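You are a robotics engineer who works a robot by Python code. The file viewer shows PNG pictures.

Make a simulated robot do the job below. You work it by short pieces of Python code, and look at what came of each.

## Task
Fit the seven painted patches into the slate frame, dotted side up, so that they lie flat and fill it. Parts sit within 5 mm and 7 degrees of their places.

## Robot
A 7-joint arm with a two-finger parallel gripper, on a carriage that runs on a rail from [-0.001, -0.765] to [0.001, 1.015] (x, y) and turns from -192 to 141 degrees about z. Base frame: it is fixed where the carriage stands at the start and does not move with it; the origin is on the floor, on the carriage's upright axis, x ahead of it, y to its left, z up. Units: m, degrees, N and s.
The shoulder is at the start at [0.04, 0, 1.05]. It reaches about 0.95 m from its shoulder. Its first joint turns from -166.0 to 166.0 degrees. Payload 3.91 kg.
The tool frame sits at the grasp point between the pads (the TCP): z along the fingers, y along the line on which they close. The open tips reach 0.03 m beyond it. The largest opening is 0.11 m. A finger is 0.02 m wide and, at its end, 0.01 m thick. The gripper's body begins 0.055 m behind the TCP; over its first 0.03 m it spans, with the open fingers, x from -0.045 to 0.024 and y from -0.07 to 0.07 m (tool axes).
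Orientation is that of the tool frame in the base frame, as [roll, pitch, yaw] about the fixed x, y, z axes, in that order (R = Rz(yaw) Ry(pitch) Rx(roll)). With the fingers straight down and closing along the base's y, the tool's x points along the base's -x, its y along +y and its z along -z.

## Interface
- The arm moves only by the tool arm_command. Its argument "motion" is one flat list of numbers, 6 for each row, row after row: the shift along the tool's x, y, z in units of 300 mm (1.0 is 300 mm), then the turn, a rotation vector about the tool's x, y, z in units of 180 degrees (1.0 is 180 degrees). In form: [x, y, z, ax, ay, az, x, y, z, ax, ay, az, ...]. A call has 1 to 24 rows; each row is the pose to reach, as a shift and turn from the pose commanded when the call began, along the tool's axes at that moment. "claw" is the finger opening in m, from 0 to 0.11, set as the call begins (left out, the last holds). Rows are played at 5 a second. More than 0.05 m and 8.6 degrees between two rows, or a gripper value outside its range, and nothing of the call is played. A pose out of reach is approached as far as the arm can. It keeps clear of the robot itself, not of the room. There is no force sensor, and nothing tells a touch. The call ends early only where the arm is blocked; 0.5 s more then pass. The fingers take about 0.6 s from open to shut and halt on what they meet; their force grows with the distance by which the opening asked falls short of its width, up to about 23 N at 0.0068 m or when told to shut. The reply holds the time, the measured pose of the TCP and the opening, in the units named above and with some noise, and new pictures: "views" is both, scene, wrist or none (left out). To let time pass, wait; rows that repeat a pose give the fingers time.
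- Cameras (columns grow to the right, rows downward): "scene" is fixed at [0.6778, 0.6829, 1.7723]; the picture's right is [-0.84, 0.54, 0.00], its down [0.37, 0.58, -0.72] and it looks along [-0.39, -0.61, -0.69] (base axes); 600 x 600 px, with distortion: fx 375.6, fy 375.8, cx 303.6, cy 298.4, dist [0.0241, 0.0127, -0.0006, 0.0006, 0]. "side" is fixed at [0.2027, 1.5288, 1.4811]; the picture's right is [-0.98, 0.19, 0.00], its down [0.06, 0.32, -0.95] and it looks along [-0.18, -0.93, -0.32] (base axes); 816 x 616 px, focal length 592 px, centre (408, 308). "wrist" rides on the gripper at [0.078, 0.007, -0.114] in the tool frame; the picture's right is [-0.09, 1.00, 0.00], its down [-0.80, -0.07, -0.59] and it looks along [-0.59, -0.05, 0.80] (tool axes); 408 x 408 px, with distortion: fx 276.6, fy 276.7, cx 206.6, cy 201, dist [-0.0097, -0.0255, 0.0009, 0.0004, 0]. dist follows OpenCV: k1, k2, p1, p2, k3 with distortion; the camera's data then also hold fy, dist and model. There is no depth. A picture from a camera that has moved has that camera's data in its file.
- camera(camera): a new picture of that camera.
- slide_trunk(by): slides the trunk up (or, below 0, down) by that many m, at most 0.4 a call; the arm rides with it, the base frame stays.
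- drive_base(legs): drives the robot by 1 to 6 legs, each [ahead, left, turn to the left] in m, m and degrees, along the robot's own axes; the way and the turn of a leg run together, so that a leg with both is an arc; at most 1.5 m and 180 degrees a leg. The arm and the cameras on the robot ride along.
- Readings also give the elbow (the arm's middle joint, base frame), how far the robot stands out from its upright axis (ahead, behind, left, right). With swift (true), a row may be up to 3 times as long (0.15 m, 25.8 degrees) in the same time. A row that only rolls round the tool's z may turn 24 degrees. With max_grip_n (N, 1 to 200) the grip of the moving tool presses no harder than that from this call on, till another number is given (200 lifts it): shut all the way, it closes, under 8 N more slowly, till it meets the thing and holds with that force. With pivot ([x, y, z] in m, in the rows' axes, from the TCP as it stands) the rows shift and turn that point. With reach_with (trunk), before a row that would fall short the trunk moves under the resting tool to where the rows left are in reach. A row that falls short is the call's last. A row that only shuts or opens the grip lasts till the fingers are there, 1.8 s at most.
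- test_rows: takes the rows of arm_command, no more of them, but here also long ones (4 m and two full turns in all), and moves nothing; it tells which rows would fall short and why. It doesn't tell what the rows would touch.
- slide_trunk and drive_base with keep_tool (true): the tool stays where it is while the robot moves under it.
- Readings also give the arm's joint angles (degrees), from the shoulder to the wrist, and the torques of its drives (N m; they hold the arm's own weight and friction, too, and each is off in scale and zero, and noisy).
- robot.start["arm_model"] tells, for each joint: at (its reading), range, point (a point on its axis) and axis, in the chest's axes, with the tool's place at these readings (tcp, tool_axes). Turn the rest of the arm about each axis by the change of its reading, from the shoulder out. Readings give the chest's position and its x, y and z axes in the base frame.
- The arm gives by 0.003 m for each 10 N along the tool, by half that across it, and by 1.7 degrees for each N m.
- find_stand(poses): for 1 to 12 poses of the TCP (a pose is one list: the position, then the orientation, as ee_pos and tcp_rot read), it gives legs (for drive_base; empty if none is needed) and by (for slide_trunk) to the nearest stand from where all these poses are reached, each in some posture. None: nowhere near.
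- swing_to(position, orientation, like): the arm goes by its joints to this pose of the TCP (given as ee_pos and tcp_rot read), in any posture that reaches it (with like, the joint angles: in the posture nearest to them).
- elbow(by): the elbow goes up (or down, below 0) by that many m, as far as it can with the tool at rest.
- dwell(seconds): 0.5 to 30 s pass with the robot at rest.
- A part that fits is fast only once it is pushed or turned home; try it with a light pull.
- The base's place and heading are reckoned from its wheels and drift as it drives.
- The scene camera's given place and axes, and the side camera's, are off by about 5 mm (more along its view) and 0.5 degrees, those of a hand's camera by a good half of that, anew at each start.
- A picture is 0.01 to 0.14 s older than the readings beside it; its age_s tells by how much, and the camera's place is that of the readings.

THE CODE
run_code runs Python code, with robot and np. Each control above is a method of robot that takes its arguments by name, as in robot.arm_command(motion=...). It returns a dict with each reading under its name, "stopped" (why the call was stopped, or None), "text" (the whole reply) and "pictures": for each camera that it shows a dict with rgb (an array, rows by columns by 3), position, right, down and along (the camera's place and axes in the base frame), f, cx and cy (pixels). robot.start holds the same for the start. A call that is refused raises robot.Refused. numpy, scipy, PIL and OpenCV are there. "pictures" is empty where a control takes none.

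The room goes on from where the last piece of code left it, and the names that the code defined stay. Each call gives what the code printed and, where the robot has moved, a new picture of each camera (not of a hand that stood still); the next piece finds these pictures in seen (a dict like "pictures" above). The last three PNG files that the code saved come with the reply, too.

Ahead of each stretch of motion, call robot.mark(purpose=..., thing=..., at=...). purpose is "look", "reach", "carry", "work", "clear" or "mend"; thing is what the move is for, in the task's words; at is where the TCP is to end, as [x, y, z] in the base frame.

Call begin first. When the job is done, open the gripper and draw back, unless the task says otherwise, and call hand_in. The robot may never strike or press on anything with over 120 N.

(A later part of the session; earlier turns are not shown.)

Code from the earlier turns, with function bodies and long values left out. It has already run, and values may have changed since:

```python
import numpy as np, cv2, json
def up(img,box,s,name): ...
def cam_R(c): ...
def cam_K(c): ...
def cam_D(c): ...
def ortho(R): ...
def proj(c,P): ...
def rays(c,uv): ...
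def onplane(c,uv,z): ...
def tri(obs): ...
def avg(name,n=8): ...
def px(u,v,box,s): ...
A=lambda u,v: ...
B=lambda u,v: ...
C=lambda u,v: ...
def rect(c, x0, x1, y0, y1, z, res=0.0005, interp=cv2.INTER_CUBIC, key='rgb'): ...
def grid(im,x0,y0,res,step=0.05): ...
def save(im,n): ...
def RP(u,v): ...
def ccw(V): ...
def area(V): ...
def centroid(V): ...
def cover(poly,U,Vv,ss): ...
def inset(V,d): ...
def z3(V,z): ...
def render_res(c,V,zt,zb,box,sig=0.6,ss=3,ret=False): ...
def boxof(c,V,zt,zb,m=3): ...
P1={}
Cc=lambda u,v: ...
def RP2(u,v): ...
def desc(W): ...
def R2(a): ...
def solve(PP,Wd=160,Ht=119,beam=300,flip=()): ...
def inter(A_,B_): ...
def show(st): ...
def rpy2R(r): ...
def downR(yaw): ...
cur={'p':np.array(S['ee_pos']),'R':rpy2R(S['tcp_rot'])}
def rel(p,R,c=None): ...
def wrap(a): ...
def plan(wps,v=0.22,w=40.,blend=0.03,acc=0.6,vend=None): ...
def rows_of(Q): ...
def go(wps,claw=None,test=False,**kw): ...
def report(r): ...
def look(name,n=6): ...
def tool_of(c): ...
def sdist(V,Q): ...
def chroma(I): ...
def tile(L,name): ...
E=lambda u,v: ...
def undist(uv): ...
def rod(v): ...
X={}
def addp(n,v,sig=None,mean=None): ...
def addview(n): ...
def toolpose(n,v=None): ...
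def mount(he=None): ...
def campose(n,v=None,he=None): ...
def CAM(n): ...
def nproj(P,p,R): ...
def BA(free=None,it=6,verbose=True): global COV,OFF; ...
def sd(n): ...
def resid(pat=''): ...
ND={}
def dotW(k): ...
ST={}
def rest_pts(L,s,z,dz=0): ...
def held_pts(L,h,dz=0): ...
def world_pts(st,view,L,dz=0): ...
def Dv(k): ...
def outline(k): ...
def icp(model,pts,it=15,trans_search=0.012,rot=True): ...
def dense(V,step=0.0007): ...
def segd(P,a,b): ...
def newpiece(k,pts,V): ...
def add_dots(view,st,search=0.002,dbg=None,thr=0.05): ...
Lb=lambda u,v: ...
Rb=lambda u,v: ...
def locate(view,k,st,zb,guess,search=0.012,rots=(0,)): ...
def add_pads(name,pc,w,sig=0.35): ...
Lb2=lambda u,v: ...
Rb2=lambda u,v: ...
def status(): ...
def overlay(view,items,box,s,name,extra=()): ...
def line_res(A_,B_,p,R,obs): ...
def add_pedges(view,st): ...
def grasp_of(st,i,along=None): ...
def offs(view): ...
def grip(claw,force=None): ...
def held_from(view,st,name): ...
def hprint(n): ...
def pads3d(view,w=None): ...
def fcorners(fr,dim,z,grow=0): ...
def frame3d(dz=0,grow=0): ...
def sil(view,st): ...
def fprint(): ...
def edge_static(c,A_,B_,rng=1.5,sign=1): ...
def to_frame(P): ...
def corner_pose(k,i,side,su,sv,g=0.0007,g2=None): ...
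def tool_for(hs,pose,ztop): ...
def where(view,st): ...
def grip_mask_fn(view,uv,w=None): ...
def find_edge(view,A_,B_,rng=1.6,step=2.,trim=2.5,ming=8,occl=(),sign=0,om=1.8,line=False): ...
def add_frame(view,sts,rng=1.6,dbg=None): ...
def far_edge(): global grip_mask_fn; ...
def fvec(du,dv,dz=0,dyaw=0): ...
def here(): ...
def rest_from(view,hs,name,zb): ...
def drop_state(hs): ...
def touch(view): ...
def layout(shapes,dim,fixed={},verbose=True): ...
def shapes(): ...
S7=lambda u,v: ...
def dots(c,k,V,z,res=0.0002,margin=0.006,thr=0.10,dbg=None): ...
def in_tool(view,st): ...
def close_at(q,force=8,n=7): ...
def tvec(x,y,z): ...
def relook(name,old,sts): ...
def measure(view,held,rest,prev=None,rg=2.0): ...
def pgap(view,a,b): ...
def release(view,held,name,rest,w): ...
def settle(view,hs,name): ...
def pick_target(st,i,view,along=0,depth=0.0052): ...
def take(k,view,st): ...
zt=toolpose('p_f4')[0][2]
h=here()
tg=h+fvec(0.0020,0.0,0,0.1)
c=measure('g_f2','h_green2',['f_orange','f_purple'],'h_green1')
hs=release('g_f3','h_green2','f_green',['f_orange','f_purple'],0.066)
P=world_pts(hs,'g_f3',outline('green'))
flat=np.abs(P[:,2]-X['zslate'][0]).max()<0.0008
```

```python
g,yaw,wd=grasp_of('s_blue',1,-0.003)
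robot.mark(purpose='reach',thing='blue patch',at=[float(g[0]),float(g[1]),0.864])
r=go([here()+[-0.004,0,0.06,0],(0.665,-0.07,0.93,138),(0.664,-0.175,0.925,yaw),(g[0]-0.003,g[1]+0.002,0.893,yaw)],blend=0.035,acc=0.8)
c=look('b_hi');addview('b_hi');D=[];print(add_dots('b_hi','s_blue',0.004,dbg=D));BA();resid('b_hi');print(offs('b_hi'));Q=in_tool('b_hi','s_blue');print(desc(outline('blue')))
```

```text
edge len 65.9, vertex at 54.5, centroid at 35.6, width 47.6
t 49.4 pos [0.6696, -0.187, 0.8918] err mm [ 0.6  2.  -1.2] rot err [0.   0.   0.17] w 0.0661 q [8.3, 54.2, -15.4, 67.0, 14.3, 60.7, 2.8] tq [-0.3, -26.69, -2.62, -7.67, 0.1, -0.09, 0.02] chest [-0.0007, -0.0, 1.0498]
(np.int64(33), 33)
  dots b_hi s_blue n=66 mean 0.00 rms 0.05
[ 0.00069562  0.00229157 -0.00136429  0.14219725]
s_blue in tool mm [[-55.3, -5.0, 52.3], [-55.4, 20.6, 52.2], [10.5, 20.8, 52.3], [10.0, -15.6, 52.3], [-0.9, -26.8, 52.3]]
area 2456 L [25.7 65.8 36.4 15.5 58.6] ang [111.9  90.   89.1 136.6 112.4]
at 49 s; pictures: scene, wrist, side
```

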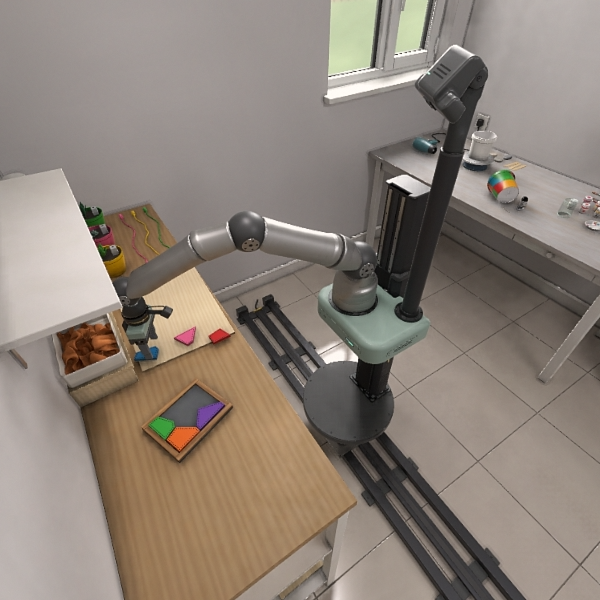

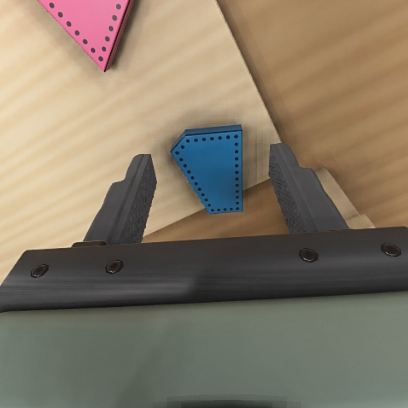

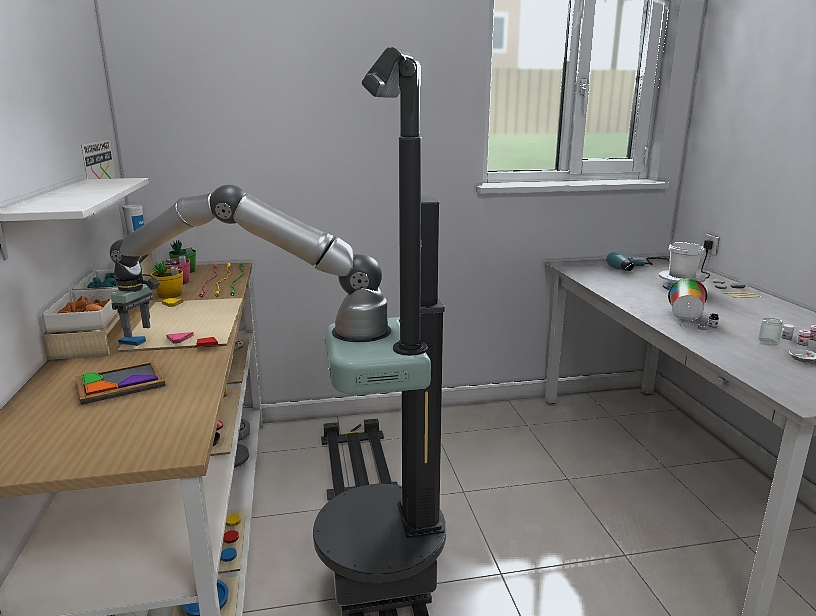

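```python
def descend_and_take(k,i,along,hi,at,gr,claw=None):
    tg,wd=pick_target('s_'+k,i,hi,along,0.0055);print(tg)
    r=go([tg+[0,0,0.014,0],tg],v=0.08,blend=0.011,claw=claw)
    c=look(at);addview(at);n=add_dots(at,'s_'+k,0.003);print(n);BA();resid(at);Q=in_tool(at,'s_'+k)
    dy=(Q[:,1].max()+Q[:,1].min())/2;dz=Q[:,2].mean()-0.0247
    if np.ravel(n)[0]<15 or abs(dy)>0.004 or abs(dz)>0.003: print('not as planned');return False
    if abs(dz)>0.0008 or abs(dy)>0.002:
        r=close_at(here()+tvec(0,dy,dz))
        c=look(gr);addview(gr);held_from(gr,'s_'+k,'h_%s0'%k)
        print(add_dots(gr,'h_%s0'%k,0.003));BA();resid(gr);hprint('h_%s0'%k);Q=in_tool(gr,'h_%s0'%k);return abs(r['gripper_width']-np.ptp(Q[:,1]))<0.003
    return take(k,gr,'s_'+k)
ok=descend_and_take('blue',1,-0.003,'b_hi','b_at','b_grip');print(ok)
pose=corner_pose('blue',1,0,-1,-1,0.0014,0.0014)
tg=tool_for('h_blue0',pose,X['zslate'][0]+0.0125)-np.array([0.0002,0.0005,-0.0003,0]);print(tg)
path=[here()+[-0.005,0,0.065,0],(0.635,-0.07,0.93,95),tg+[0,0,0.04,8],tg]
Q=go(path,test=True,blend=0.035,acc=0.7,w=41.5);print(np.round(Q,3))
```

```text
edge len 65.8, vertex at 54.4, centroid at 35.6, width 47.5
[  0.67110028  -0.19218586   0.86474171 152.40353757]
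t 50.7 pos [0.6702, -0.1912, 0.8659] err mm [-0.9  1.   1.2] rot err [0.05 0.09 0.2 ] w 0.0661 q [8.9, 56.6, -15.0, 66.8, 14.6, 58.5, 2.4] tq [-0.17, -26.24, -2.34, -7.85, 0.09, -0.09, -0.07] chest [-0.0008, -0.0, 1.0498]
(np.int64(33), 33)
  dots b_at s_blue n=66 mean -0.00 rms 0.06
s_blue in tool mm [[-52.6, -1.8, 25.7], [-52.7, 23.9, 25.7], [13.1, 24.0, 25.8], [12.6, -12.4, 25.8], [1.8, -23.6, 25.8]]
t 52.4 pos [0.6716, -0.1909, 0.8636] err mm [ 0.4  1.1 -0.1] rot err [0.05 0.09 0.2 ] w 0.0471 q [8.9, 56.8, -14.9, 66.6, 14.7, 58.5, 2.4] tq [-0.01, -26.27, -2.06, -7.8, 0.03, 0.08, -0.04] chest [-0.0008, -0.0, 1.0498]
stopped None
(np.int64(33), 33)
  dots b_grip h_blue0 n=66 mean -0.00 rms 0.06
h_blue0 mm [-16.26   4.46  24.12] deg [-1.5000e-01 -1.4000e-01 -1.5211e+02] +- [1.31 1.29 0.46] [0.22 0.18 2.1 ]
h_blue0 in tool mm [[-52.0, -1.7, 24.1], [-52.0, 24.0, 24.0], [13.9, 23.7, 24.1], [13.2, -12.7, 24.2], [2.2, -23.8, 24.2]]
True
[ 0.64519361  0.02845462  0.87907674 20.41766957]
21 rows; every row is in reach
[[ 6.71000e-01 -1.92000e-01  8.66000e-01  1.52404e+02]
 [ 6.70000e-01 -1.92000e-01  8.83000e-01  1.52404e+02]
 [ 6.66000e-01 -1.89000e-01  9.17000e-01  1.50821e+02]
 [ 6.61000e-01 -1.72000e-01  9.29000e-01  1.42898e+02]
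 [ 6.57000e-01 -1.55000e-01  9.29000e-01  1.34866e+02]
 [ 6.52000e-01 -1.38000e-01  9.29000e-01  1.26835e+02]
 [ 6.48000e-01 -1.21000e-01  9.29000e-01  1.18803e+02]
 [ 6.44000e-01 -1.04000e-01  9.30000e-01  1.10772e+02]
 [ 6.39000e-01 -8.60000e-02  9.30000e-01  1.02740e+02]
 [ 6.36000e-01 -7.10000e-02  9.30000e-01  9.47090e+01]
 [ 6.36000e-01 -5.80000e-02  9.29000e-01  8.66770e+01]
 [ 6.38000e-01 -4.60000e-02  9.27000e-01  7.86460e+01]
 [ 6.39000e-01 -3.40000e-02  9.26000e-01  7.06140e+01]
 [ 6.40000e-01 -2.20000e-02  9.25000e-01  6.25830e+01]
 [ 6.41000e-01 -1.00000e-02  9.23000e-01  5.45510e+01]
 [ 6.42000e-01  2.00000e-03  9.22000e-01  4.65200e+01]
 [ 6.44000e-01  1.40000e-02  9.21000e-01  3.84890e+01]
 [ 6.45000e-01  2.40000e-02  9.17000e-01  3.05240e+01]
 [ 6.45000e-01  2.80000e-02  8.97000e-01  2.40880e+01]
 [ 6.45000e-01  2.80000e-02  8.82000e-01  2.09360e+01]
 [ 6.45000e-01  2.80000e-02  8.79000e-01  2.04180e+01]]
at 52 s; pictures: scene, wrist, side
```

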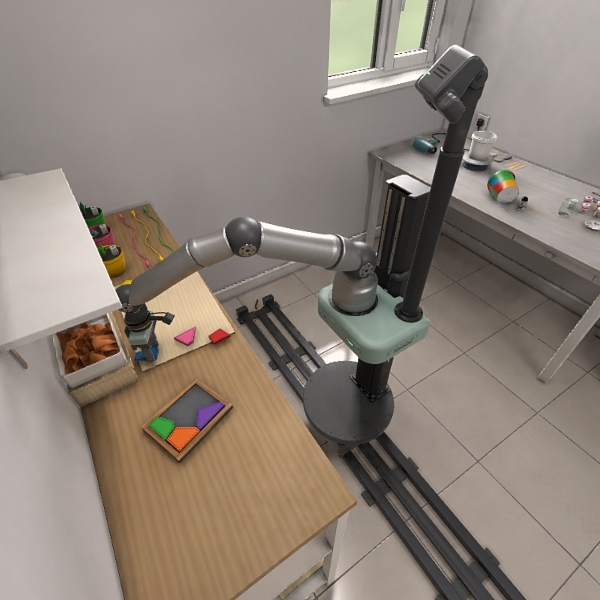

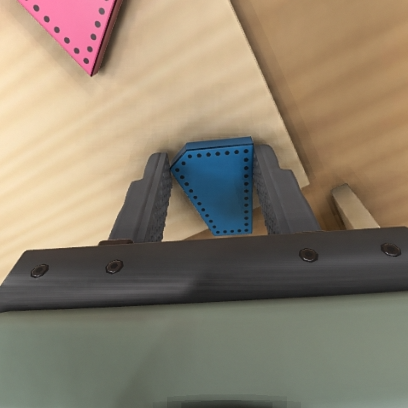

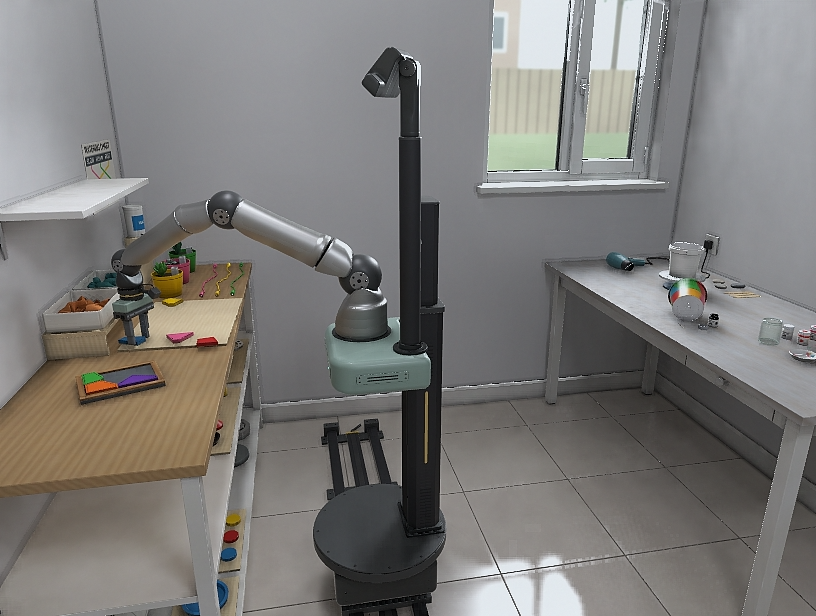

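```python
robot.mark(purpose='carry',thing='blue patch',at=[float(tg[0]),float(tg[1]),0.867])
r=go(path,blend=0.035,acc=0.9,w=41.5)
c=measure('b_f1','h_blue1',['f_green','f_orange','f_purple'],'h_blue0',3);hprint('h_blue0');status()
overlay('b_f1',['h_blue1','f_orange','f_green','f_purple'],(0,0,340,250),4,'a.png',[(frame3d(),(255,255,255))])
```

```text
t 57.2 pos [0.6447, 0.0291, 0.8786] err mm [-0.5  0.6 -0.5] rot err [-0.13  0.06 -0.02] w 0.0471 q [-29.0, 55.2, -43.6, 82.4, 41.2, 59.2, 135.9] tq [-0.3, -23.93, -5.84, -5.96, 0.09, -0.14, -0.12] chest [-0.0012, -0.0007, 1.0507]
[('h_blue1', 33), ('f_green', 9), ('f_orange', 18), ('f_purple', 40)]
  dots b_f1 h_blue1 n=66 mean 0.00 rms 0.06
  dots b_f1 f_green n=18 mean 0.01 rms 0.07
  dots b_f1 f_orange n=36 mean -0.01 rms 0.06
  dots b_f1 f_purple n=80 mean 0.01 rms 0.07
  rim b_f1 0 n=62 mean 0.08 rms 0.31
  rim b_f1 3 n=16 mean -0.04 rms 0.09
  rim b_f1 seam3 n=4 mean 0.18 rms 0.19
frame [658.1   72.81] 20.69 dim [161.69 123.62] +- [0.26 0.21] zrim [835.45] [0.38]
offs [-1.23  0.47 -0.33  0.01] tool z over touch 12.44
h_blue1 mm [-16.26   4.45  24.16] deg [-1.3000e-01 -1.3000e-01 -1.5213e+02] +- [1.26 1.25 0.44] [0.22 0.18 1.97]
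h_blue1 gaps to rim mm: -u -0.06 +u 95.89 -v 1.97 +v 74.12 top over rim [19.4 19.4 19.1 19.  19. ]
[[-80.9, -34.1], [-80.9, -59.8], [-15.0, -59.8], [-15.6, -23.4], [-26.5, -12.3]]
h_blue0 mm [-16.29   4.44  24.17] deg [-1.5000e-01 -1.3000e-01 -1.5211e+02] +- [1.26 1.25 0.44] [0.22 0.18 1.97]
he [-0.34 -2.91  1.  ] [-0.14  0.1  -0.34] +- [0.16 0.15 0.39] [0.03 0.03 0.07]
{'inset': ([4.0], [0.01]), 'thick': ([10.0], [0.01]), 'zboard': ([839.47], [0.39]), 'pad': ([9.55, 1.07, 30.19], [0.09, 0.12, 0.28]), 'zrim': ([835.45], [0.38]), 'rim': ([12.0, 4.0], [2.0, 1.0]), 'zslate': ([842.04], [0.37])}
at 57 s; pictures: scene, wrist, side, a.png
```

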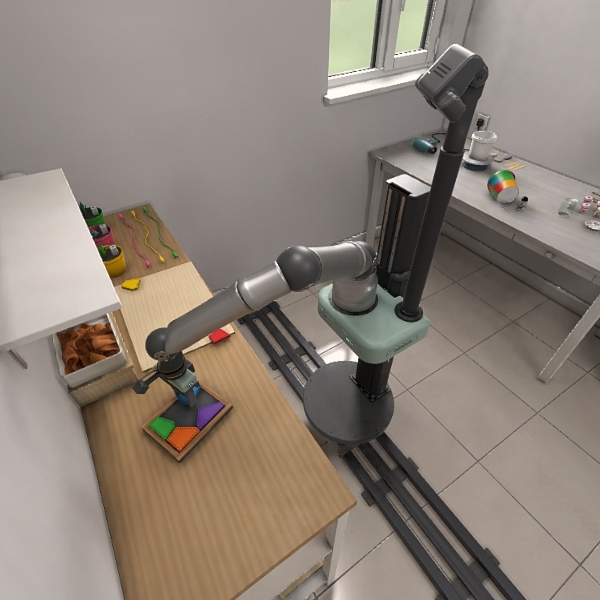

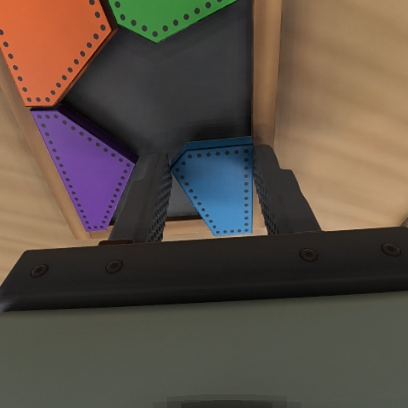

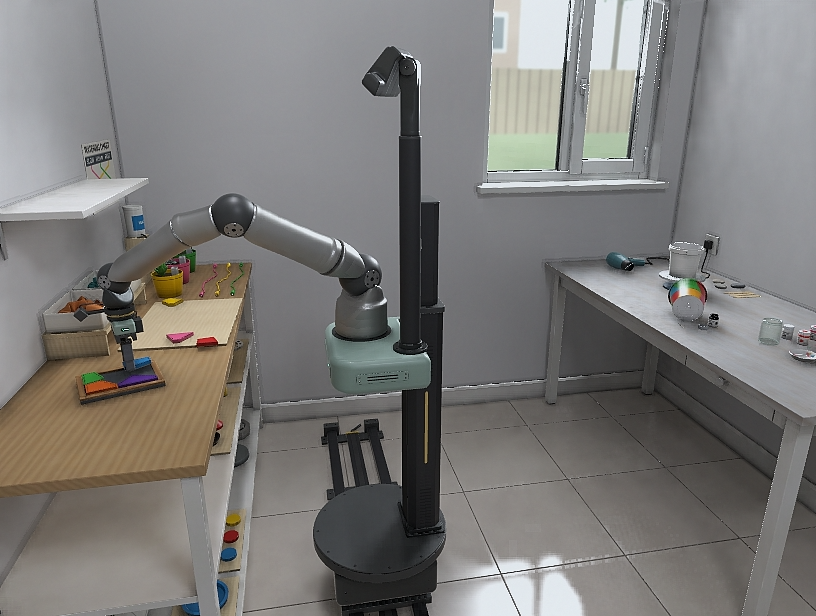

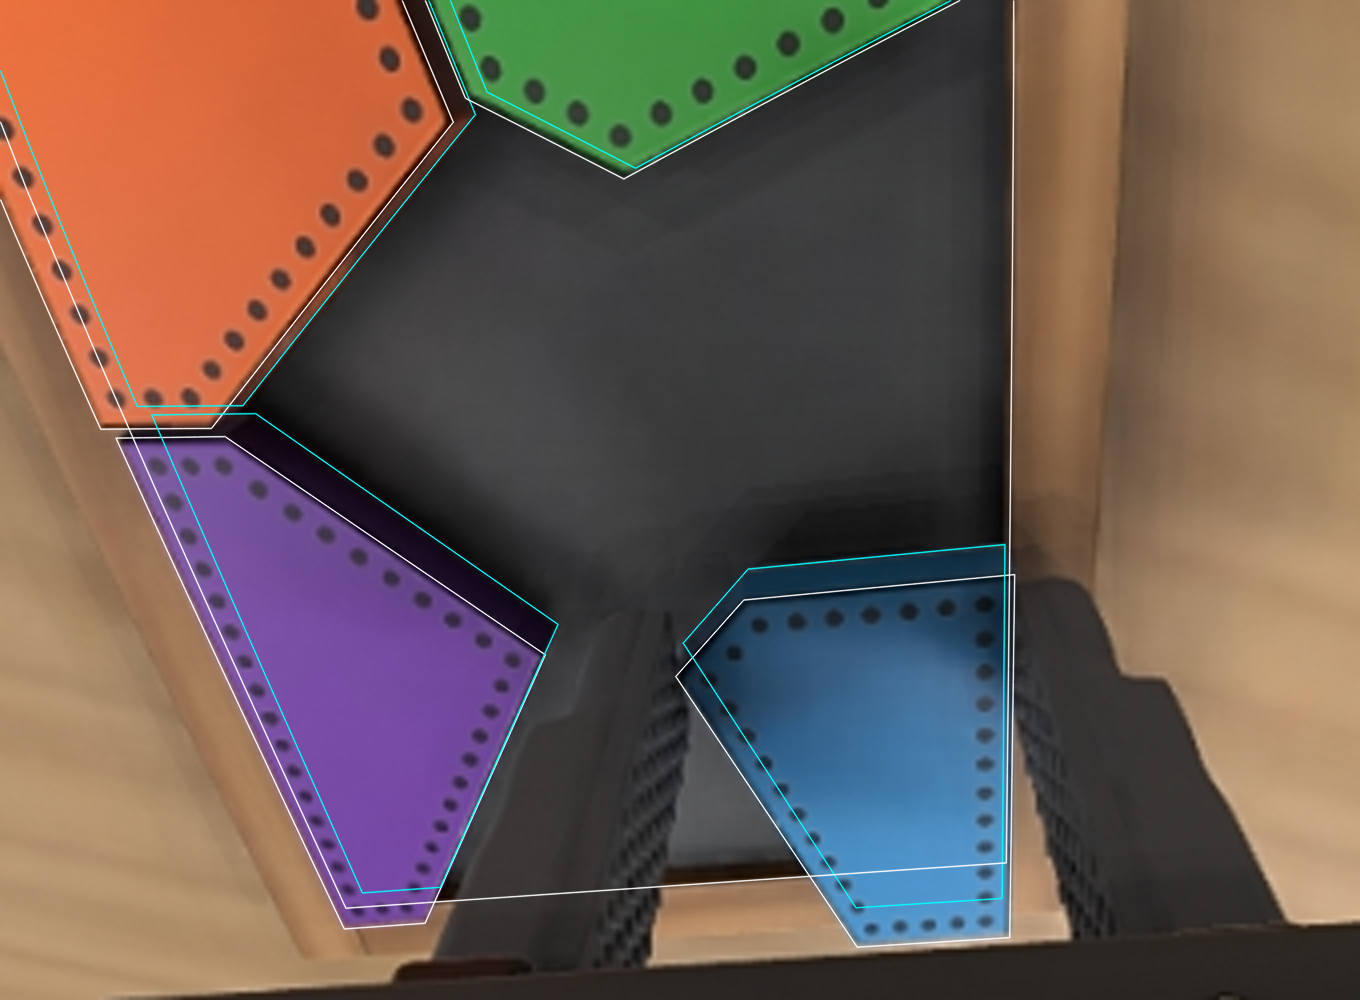

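```python
zt=toolpose('p_f4')[0][2]
h=here();tg=h+fvec(0.0012,-0.0006,0,0.0);tg[2]=zt+0.0010+0.0003
r=go([h+fvec(0.0012,-0.0006,-0.003,0),tg],v=0.022,blend=0.002)
c=measure('b_f2','h_blue2',['f_green','f_orange','f_purple'],'h_blue1')
```

```text
t 58.6 pos [0.6472, 0.029, 0.8676] err mm [ 0.7  0.7 -0. ] rot err [-0.03  0.09  0.08] w 0.0471 q [-28.6, 56.3, -43.0, 82.0, 41.7, 58.5, 135.6] tq [-0.12, -23.91, -5.9, -6.07, 0.05, -0.07, -0.06] chest [-0.0011, -0.0007, 1.0507]
[('h_blue2', 33), ('f_green', 10), ('f_orange', 16), ('f_purple', 40)]
  dots b_f2 h_blue2 n=66 mean 0.00 rms 0.06
  dots b_f2 f_green n=20 mean 0.01 rms 0.06
  dots b_f2 f_orange n=32 mean -0.00 rms 0.06
  dots b_f2 f_purple n=80 mean -0.01 rms 0.06
  rim b_f2 0 n=51 mean -0.32 rms 0.69
  rim b_f2 3 n=20 mean -0.05 rms 0.16
frame [658.15  72.83] 20.69 dim [161.68 123.6 ] +- [0.26 0.2 ] zrim [835.43] [0.37]
offs [-0.37  0.45  0.17  0.05] tool z over touch 1.47
h_blue2 mm [-16.29   4.45  24.21] deg [-1.2000e-01 -1.2000e-01 -1.5214e+02] +- [1.22 1.21 0.44] [0.22 0.18 1.86]
h_blue2 gaps to rim mm: -u 1.86 +u 93.94 -v 1.04 +v 74.99 top over rim [8.3 8.4 8.1 8.  8. ]
[[-78.9, -35.1], [-79.0, -60.8], [-13.1, -60.7], [-13.7, -24.3], [-24.6, -13.2]]
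at 59 s; pictures: scene, wrist, side
```

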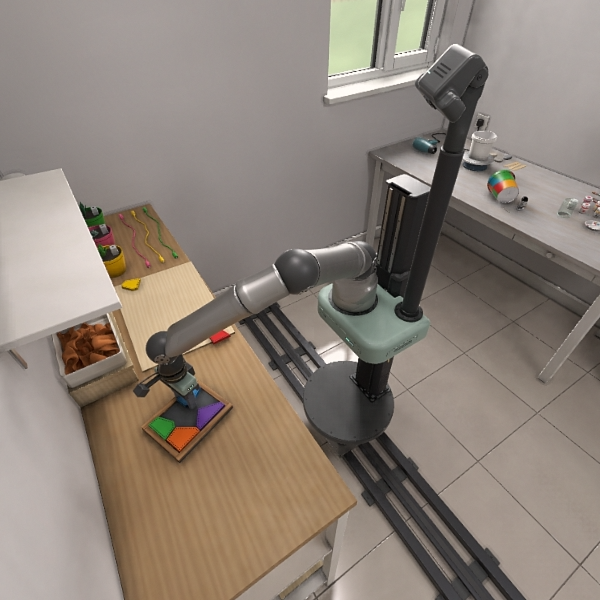

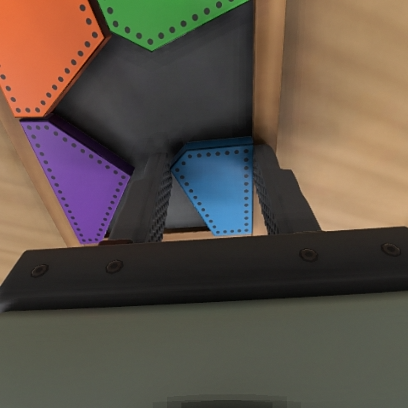

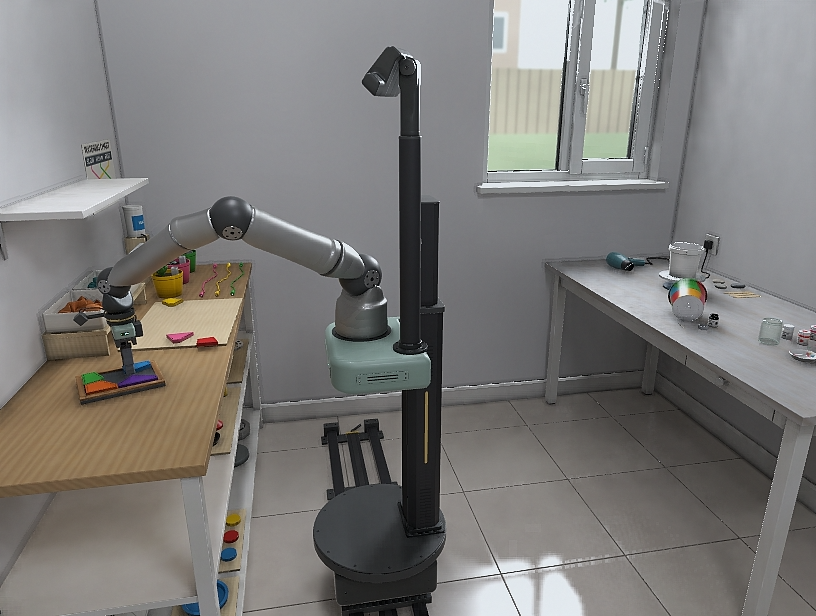

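```python
r=go([here()+fvec(-0.0015,-0.0006,-0.0006,0)],v=0.02)
hs=release('b_f3','h_blue2','f_blue',['f_green','f_orange','f_purple'],0.057)
P=world_pts(hs,'b_f3',outline('blue'));flat=np.abs(P[:,2]-X['zslate'][0]).max()<0.0008;print('flat',flat)
if flat: settle('b_f3',hs,'f_blue')
for s in('f_purple','f_orange','f_green'): where('b_f3',s)
LAY,WALLS,PAIRS=layout(shapes(),X['fdim']*1000)
for k,i in(('pink',3),('red',1)):
    O=P1[k];a,b=O[i],O[(i+1)%len(O)];e=(b-a)/np.linalg.norm(b-a);nin=np.array([-e[1],e[0]]);print(k,np.degrees(np.arctan2(e[1],e[0])),np.round(np.c_[(O-a)@e,(O-a)@nin]*1000,1).tolist(),a,e,(centroid(O)-a)@e)
```

```text
t 59.7 pos [0.6452, 0.0279, 0.8666] err mm [-0.1  0.7 -0.4] rot err [-0.03  0.09  0.08] w 0.0471 q [-28.6, 56.2, -42.9, 82.4, 41.8, 58.2, 135.4] tq [0.21, -22.91, -5.69, -6.58, -0.01, -0.01, -0.06] chest [-0.0011, -0.0007, 1.0507]
t 60.3 pos [0.6452, 0.0276, 0.8666] err mm [-0.1  0.4 -0.4] rot err [-0.03  0.09  0.08] w 0.057 q [-28.6, 56.2, -42.9, 82.3, 41.7, 58.2, 135.4] tq [0.0, -23.83, -5.45, -6.45, 0.07, -0.07, -0.01] chest [-0.0011, -0.0007, 1.0507]
stopped None
[('h_blue2r', 33), ('f_green', 10), ('f_orange', 15), ('f_purple', 29)]
h_blue2r mm [-16.27   4.46  24.91] deg [-1.0000e-01  1.1000e-01 -1.5213e+02] +- [1.19 1.18 0.43] [0.22 0.18 1.77]
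h_blue2r gaps to rim mm: -u 0.40 +u 95.38 -v 0.63 +v 75.38 top over rim [6.5 6.5 6.4 6.4 6.4]
[[-80.4, -35.5], [-80.4, -61.2], [-14.5, -61.1], [-15.1, -24.7], [-26.0, -13.6]]
slate tops over rim [6.58]
  dots b_f3 h_blue2r n=66 mean -0.00 rms 0.05
  dots b_f3 f_green n=20 mean 0.02 rms 0.07
  dots b_f3 f_orange n=30 mean -0.02 rms 0.07
  dots b_f3 f_purple n=58 mean -0.00 rms 0.07
  rim b_f3 0 n=41 mean -0.05 rms 0.34
  rim b_f3 3 n=25 mean -0.08 rms 0.15
flat True
  dots b_f3 f_blue n=66 mean -0.00 rms 0.05
f_blue gaps to rim mm: -u 0.50 +u 95.29 -v 0.63 +v 75.39 top over rim [6.6 6.6 6.6 6.6 6.6]
[[-80.3, -35.5], [-80.3, -61.2], [-14.5, -61.1], [-15.0, -24.7], [-25.9, -13.6]]
f_purple gaps to rim mm: -u 0.60 +u 70.59 -v 71.15 +v 1.99 top over rim [6.6 6.6 6.6 6.6 6.6]
[[-27.9, 9.4], [8.9, 44.7], [10.2, 59.8], [-80.2, 59.5], [-80.2, 44.3]]
f_orange gaps to rim mm: -u 90.99 +u 2.21 -v 65.47 +v 0.42 top over rim [6.6 6.6 6.6 6.6 6.6]
[[78.5, 11.1], [78.6, 61.3], [11.6, 61.4], [10.2, 46.2], [41.9, 3.7]]
f_green gaps to rim mm: -u 114.99 +u 0.21 -v 1.42 +v 52.74 top over rim [6.6 6.6 6.6 6.6 6.6]
[[80.6, -60.4], [80.6, 9.1], [44.1, 1.6], [34.2, -14.9], [50.2, -60.3]]
wall gap 0.74, patch gap 2.88, rms 0.74
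[('green', 1, [-0.3, 0.2]), ('green', 0, [0.5, 0.7]), ('purple', 2, [0.9, 0.6]), ('purple', 3, [0.9, 0.8]), ('orange', 1, [0.8, 1.3]), ('orange', 2, [0.8, 1.6]), ('blue', 3, [0.2, -0.1]), ('blue', 0, [0.7, 0.2]), ('pink', 3, [0.7, 0.9]), ('red', 0, [1.8, 1.4])]
[('green', 'orange', [2.6, 2.4]), ('green', 'yellow', [2.6, 3.0]), ('green', 'red', [2.5, 1.8]), ('purple', 'yellow', [3.2, 4.0]), ('orange', 'purple', [2.1, 2.3]), ('orange', 'yellow', [5.0, 3.1]), ('blue', 'red', [1.0, 3.0]), ('blue', 'yellow', [2.3, 3.6]), ('blue', 'pink', [2.8, 2.1]), ('pink', 'yellow', [4.1, 2.8]), ('pink', 'purple', [2.2, 2.4]), ('red', 'yellow', [3.6, 4.5])]
pink 6.182398779956836 [[75.9, -0.0], [54.4, 53.1], [33.8, 50.0], [0.0, 0.0]] [ 0.52775658 -0.22220217] [0.99418409 0.10769395] 0.040834055982513
red -178.53119928561418 [[1.2, 32.0], [0.0, 0.0], [62.4, -0.0], [46.3, 41.6]] [ 0.5072 -0.1272] [-0.99967143 -0.0256326 ] 0.02899496493178592
at 60 s; pictures: scene, wrist, side
```

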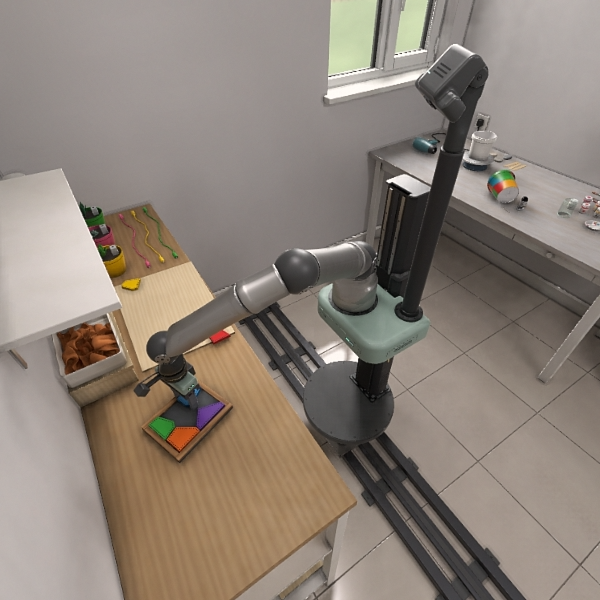

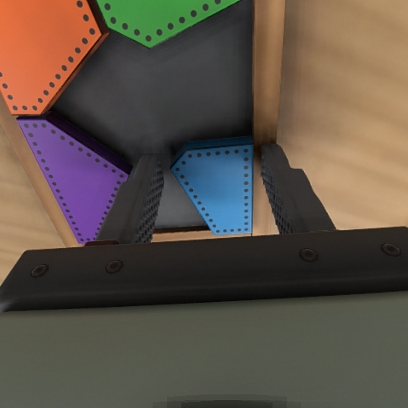

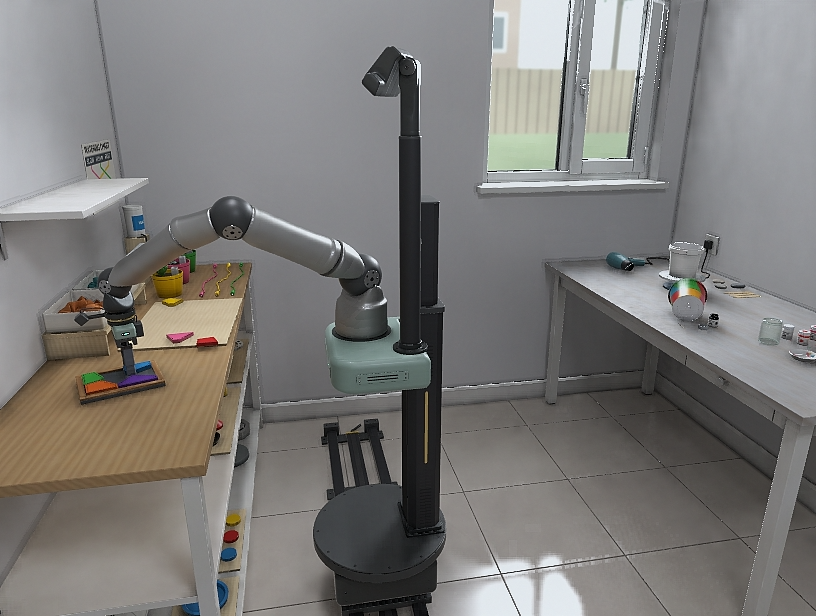

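```python
path=[here()+[0,0,0.055,0],(0.50,-0.13,0.925,4),(0.481,-0.147,0.895,1.5)]
Q=go(path,test=True,blend=0.035,acc=0.8)
robot.mark(purpose='reach',thing='red patch',at=[0.478,-0.147,0.864])
r=go(path,blend=0.035,acc=0.8)
c=look('r_hi');addview('r_hi')
D=[];pts,_=dots(CAM('r_hi'),'red',P1['red'],X['zboard'][0],thr=0.05,margin=0.012,dbg=D);tile(D,'a.png');print(len(pts))
up(c['rgb'],(60,0,408,260),3,'b.png')
```

```text
11 rows; every row is in reach
t 62.9 pos [0.48, -0.1487, 0.894] err mm [-1.  -1.7 -1. ] rot err [ 0.11 -0.2   0.  ] w 0.057 q [-20.5, 39.8, -50.0, 114.2, 42.8, 46.4, 124.0] tq [0.09, -16.49, -4.59, -5.89, 0.0, -0.12, -0.02] chest [-0.001, -0.0007, 1.0507]
31
at 63 s; pictures: scene, wrist, side, a.png, b.png
```

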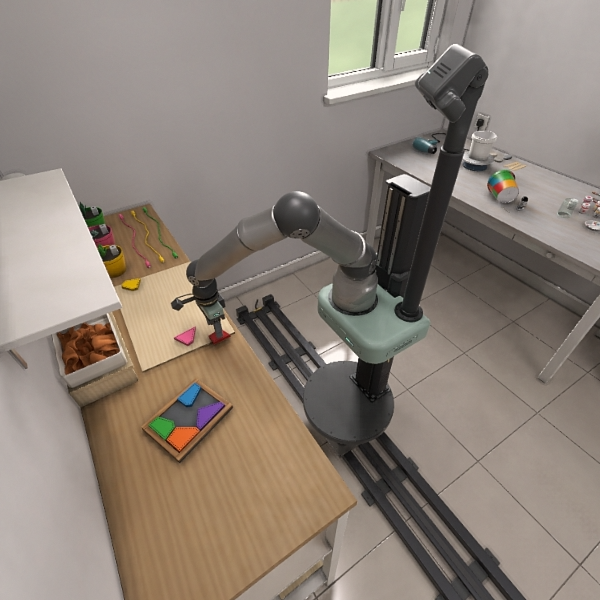

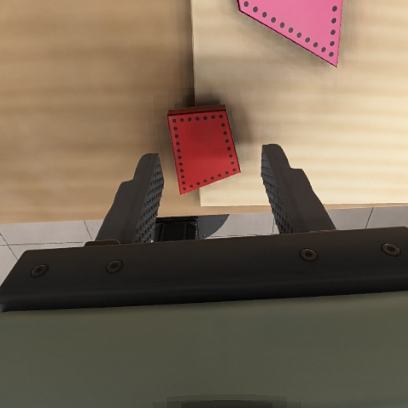

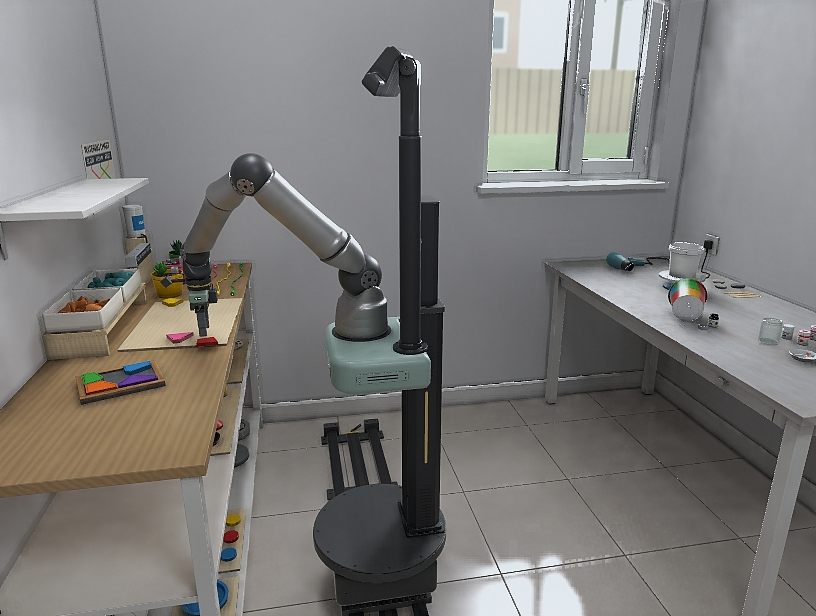

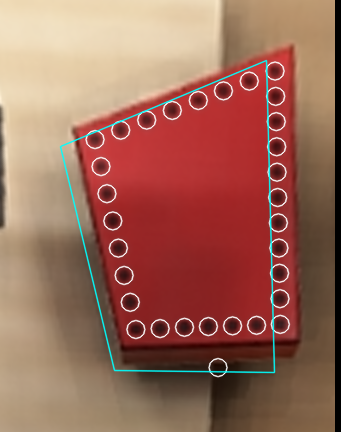

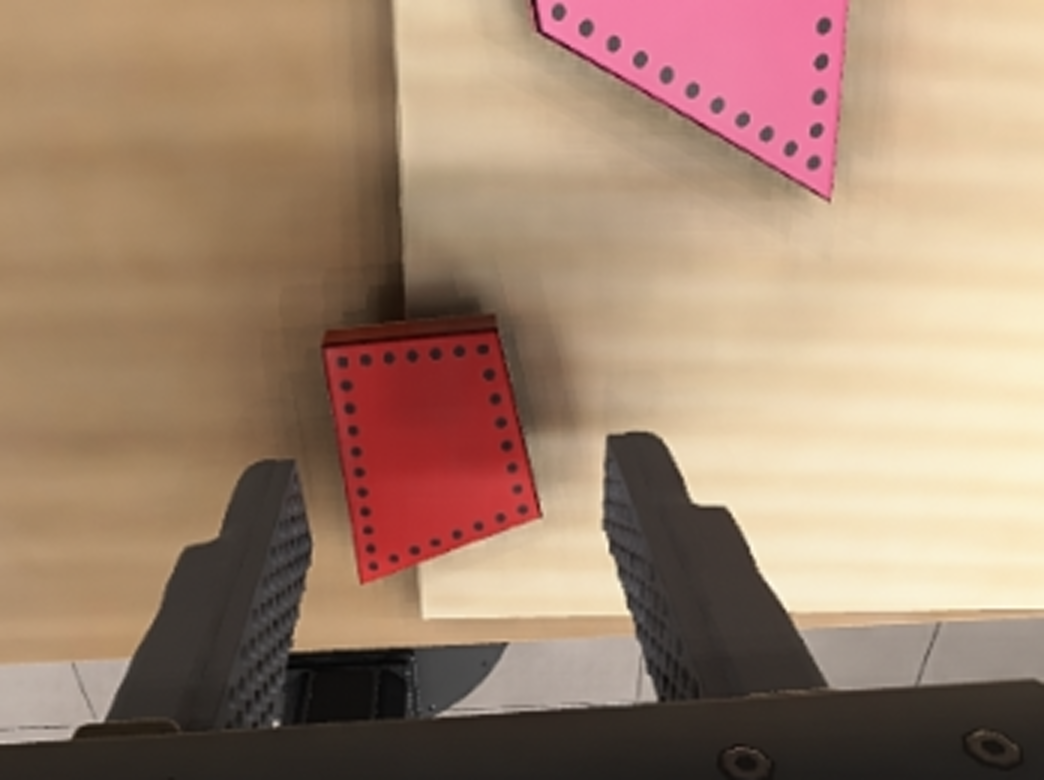

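```python
pts=pts[pts[:,0]<0.503]
newpiece('red',pts,P1['red']);D=[];print(add_dots('r_hi','s_red',dbg=D));BA();resid('r_hi');tile(D,'a.png');print(desc(outline('red')))
LAY,WALLS,PAIRS=layout(shapes(),X['fdim']*1000)
def placed(k): return to_frame(world_pts('f_'+k,None,outline(k)))
def seam_gaps(k,pose,others):
    Q=outline(k)@R2(pose[2]).T+pose[:2];L,W=X['fdim'];g={}
    for kk,i,s in WALLS:
        if kk==k: E=Q[[i,(i+1)%len(Q)]];g['rim%d'%s]=[E[:,1]+W/2,L/2-E[:,0],W/2-E[:,1],E[:,0]+L/2][s]*1000
    for a,i,b,j in PAIRS:
        if b==k: a,i,b,j=b,j,a,i
        if a==k and b in others:
            U=placed(b);s,t=U[j],U[(j+1)%len(U)];e=(t-s)/np.linalg.norm(t-s);g[b]=(Q[[i,(i+1)%len(Q)]]-s)@[e[1],-e[0]]*1000
    return g
from scipy.optimize import minimize
def best_pose(k,others,bias={}):
    p0=np.r_[LAY[k][:2],LAY[k][2]*30]
    def f(p):
        g=seam_gaps(k,np.r_[p[:2]/1000,p[2]/30],others);v=np.concatenate([g[n]-bias.get(n,0) for n in g]);return np.log(np.exp(-8*v).sum())/8
    p=minimize(f,p0,method='Nelder-Mead',options=dict(xatol=1e-3,fatol=1e-5,maxiter=3000)).x;pose=np.r_[p[:2]/1000,p[2]/30]
    print(k,np.round(pose*[1000,1000,57.3],2),{n:np.round(v,2).tolist() for n,v in seam_gaps(k,pose,others).items()});return pose
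pose=best_pose('red',['green','blue']);print(np.round((outline('red')@R2(pose[2]).T+pose[:2])*1000,1))
print(grasp_of('s_red',1));in_tool('r_hi','s_red')
```

```text
red [6, 10, 7, 7] [4.82 5.07 5.5  5.55]
(np.int64(30), 30)
  dots r_hi s_red n=60 mean 0.00 rms 0.05
area 2163 L [36.2 60.2 47.6 45.6] ang [100.   90.9  70.4  98.7]
wall gap 1.10, patch gap 2.22, rms 0.48
[('green', 1, [0.8, 0.9]), ('green', 0, [1.1, 1.1]), ('purple', 2, [1.0, 0.7]), ('purple', 3, [1.0, 0.9]), ('orange', 1, [1.2, 1.6]), ('orange', 2, [1.0, 1.6]), ('blue', 3, [1.0, 0.9]), ('blue', 0, [1.2, 1.1]), ('pink', 3, [1.3, 1.6]), ('red', 0, [1.2, 0.9])]
[('green', 'orange', [2.0, 1.7]), ('green', 'yellow', [2.4, 2.8]), ('green', 'red', [1.6, 1.8]), ('purple', 'yellow', [1.8, 3.0]), ('orange', 'purple', [1.7, 1.8]), ('orange', 'yellow', [3.8, 2.3]), ('blue', 'red', [1.6, 1.8]), ('blue', 'yellow', [1.8, 3.4]), ('blue', 'pink', [2.2, 1.8]), ('pink', 'yellow', [3.4, 2.3]), ('pink', 'purple', [1.7, 2.0]), ('red', 'yellow', [2.1, 2.5])]
red [ 14.56 -39.86 178.7 ] {'rim0': [2.27, 2.17], 'green': [2.04, 2.1], 'blue': [2.13, 2.03]}
[[-12.9 -23.3]
 [-12.4 -59.5]
 [ 47.8 -59.6]
 [ 31.9 -14.8]]
edge len 60.2, vertex at 44.2, centroid at 27.2, width 44.8
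(array([ 0.45763106, -0.14528502]), np.float64(-178.7420001512614), np.float64(0.04484449014291123))
s_red in tool mm [[23.4, 11.2, 54.3], [23.0, -25.0, 54.4], [-37.2, -25.3, 54.3], [-21.4, 19.7, 54.2]]
at 63 s; pictures: a.png
```

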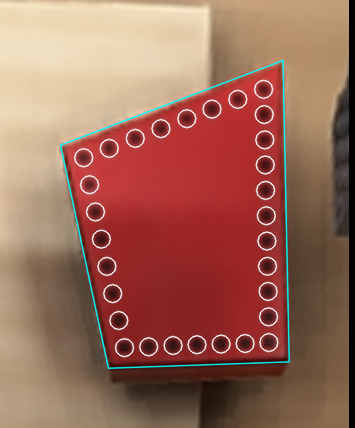

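```python
def flat_grasp(st,i,s,hw=0.0096,bias=0.0004):
    k=ST[st][0];O=world_pts(st,None,outline(k))[:,:2];a,b=O[i],O[(i+1)%len(O)];e=(b-a)/np.linalg.norm(b-a);nin=np.array([-e[1],e[0]])
    Dn=dense(O,0.0002);ss=(Dn-a)@e;w=((Dn-a)@nin)[np.abs(ss-s)<hw].max()
    return a+e*s+nin*(w/2+bias),np.degrees(np.arctan2(e[1],e[0])),w
def descend_flat(k,i,s,hi,at,gr,claw=None):
    g,yaw,w=flat_grasp('s_'+k,i,s);yaw=cur['yaw']+((yaw-cur['yaw']+90)%180-90)
    tg=np.r_[g,X['zboard'][0]+0.0246,yaw]-(0.5*offs(hi)+0.5*np.array([0.0002,0,-0.0002,0]));print(tg,w)
    r=go([tg+[0,0,0.014,0],tg],v=0.08,blend=0.011,claw=claw)
    c=look(at);addview(at);n=add_dots(at,'s_'+k,0.003);print(n);BA();resid(at);Q=in_tool(at,'s_'+k)
    g,yaw,w=flat_grasp('s_'+k,i,s);p,R=toolpose(at);d=R.T@(np.r_[g,X['zboard'][0]+0.0247]-p);print('off in tool mm',np.round(d*1000,2))
    if np.ravel(n)[0]<15 or np.abs(d).max()>0.004: print('not as planned');return False
    if np.abs(d).max()>0.0008: r=close_at(here()+tvec(*d))
    else: r=grip(0.0,8)
    c=look(gr);addview(gr);held_from(gr,'s_'+k,'h_%s0'%k)
    print(add_dots(gr,'h_%s0'%k,0.003));BA();print(add_dots(gr,'h_%s0'%k,0.001));BA();resid(gr);hprint('h_%s0'%k);Q=in_tool(gr,'h_%s0'%k);print('width',r['gripper_width'],w)
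    up(c['rgb'],(120,80,320,240),5,'b.png');return True
descend_flat('red',1,0.024,'r_hi','r_at','r_grip',claw=0.063)
```

```text
[ 0.47877644 -0.143881    0.86476874  1.25341247] 0.042763709388960416
t 64.3 pos [0.4769, -0.1446, 0.8653] err mm [-1.9 -0.7  0.5] rot err [ 0.1  -0.1   0.25] w 0.0625 q [-19.4, 42.7, -48.0, 115.0, 46.9, 43.8, 121.2] tq [0.4, -17.21, -5.09, -5.41, 0.12, -0.14, -0.05] chest [-0.0011, -0.0007, 1.0503]
(np.int64(30), 31)
  dots r_at s_red n=60 mean 0.00 rms 0.04
s_red in tool mm [[24.6, 14.4, 25.6], [24.2, -21.8, 25.7], [-36.0, -22.0, 25.7], [-20.2, 22.9, 25.6]]
off in tool mm [ 0.11 -0.15  0.96]
t 66.2 pos [0.4779, -0.1446, 0.8638] err mm [-1.  -0.9 -0. ] rot err [ 0.1  -0.1  -0.15] w 0.0422 q [-19.5, 42.9, -47.9, 114.9, 47.0, 43.8, 121.6] tq [0.07, -16.91, -5.23, -5.04, 0.06, 0.02, -0.02] chest [-0.0011, -0.0007, 1.0503]
stopped None
(np.int64(30), 30)
(np.int64(30), 30)
  dots r_grip h_red0 n=60 mean 0.00 rms 0.05
h_red0 mm [-3.35 -1.58 24.64] deg [-0.15  0.03 -1.23] +- [1.44 1.42 0.51] [0.25 0.24 2.44]
h_red0 in tool mm [[24.1, 15.0, 24.6], [23.6, -21.2, 24.7], [-36.6, -21.3, 24.7], [-20.7, 23.6, 24.6]]
width 0.0422 0.04276817287699275
at 66 s; pictures: scene, wrist, side, b.png
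```

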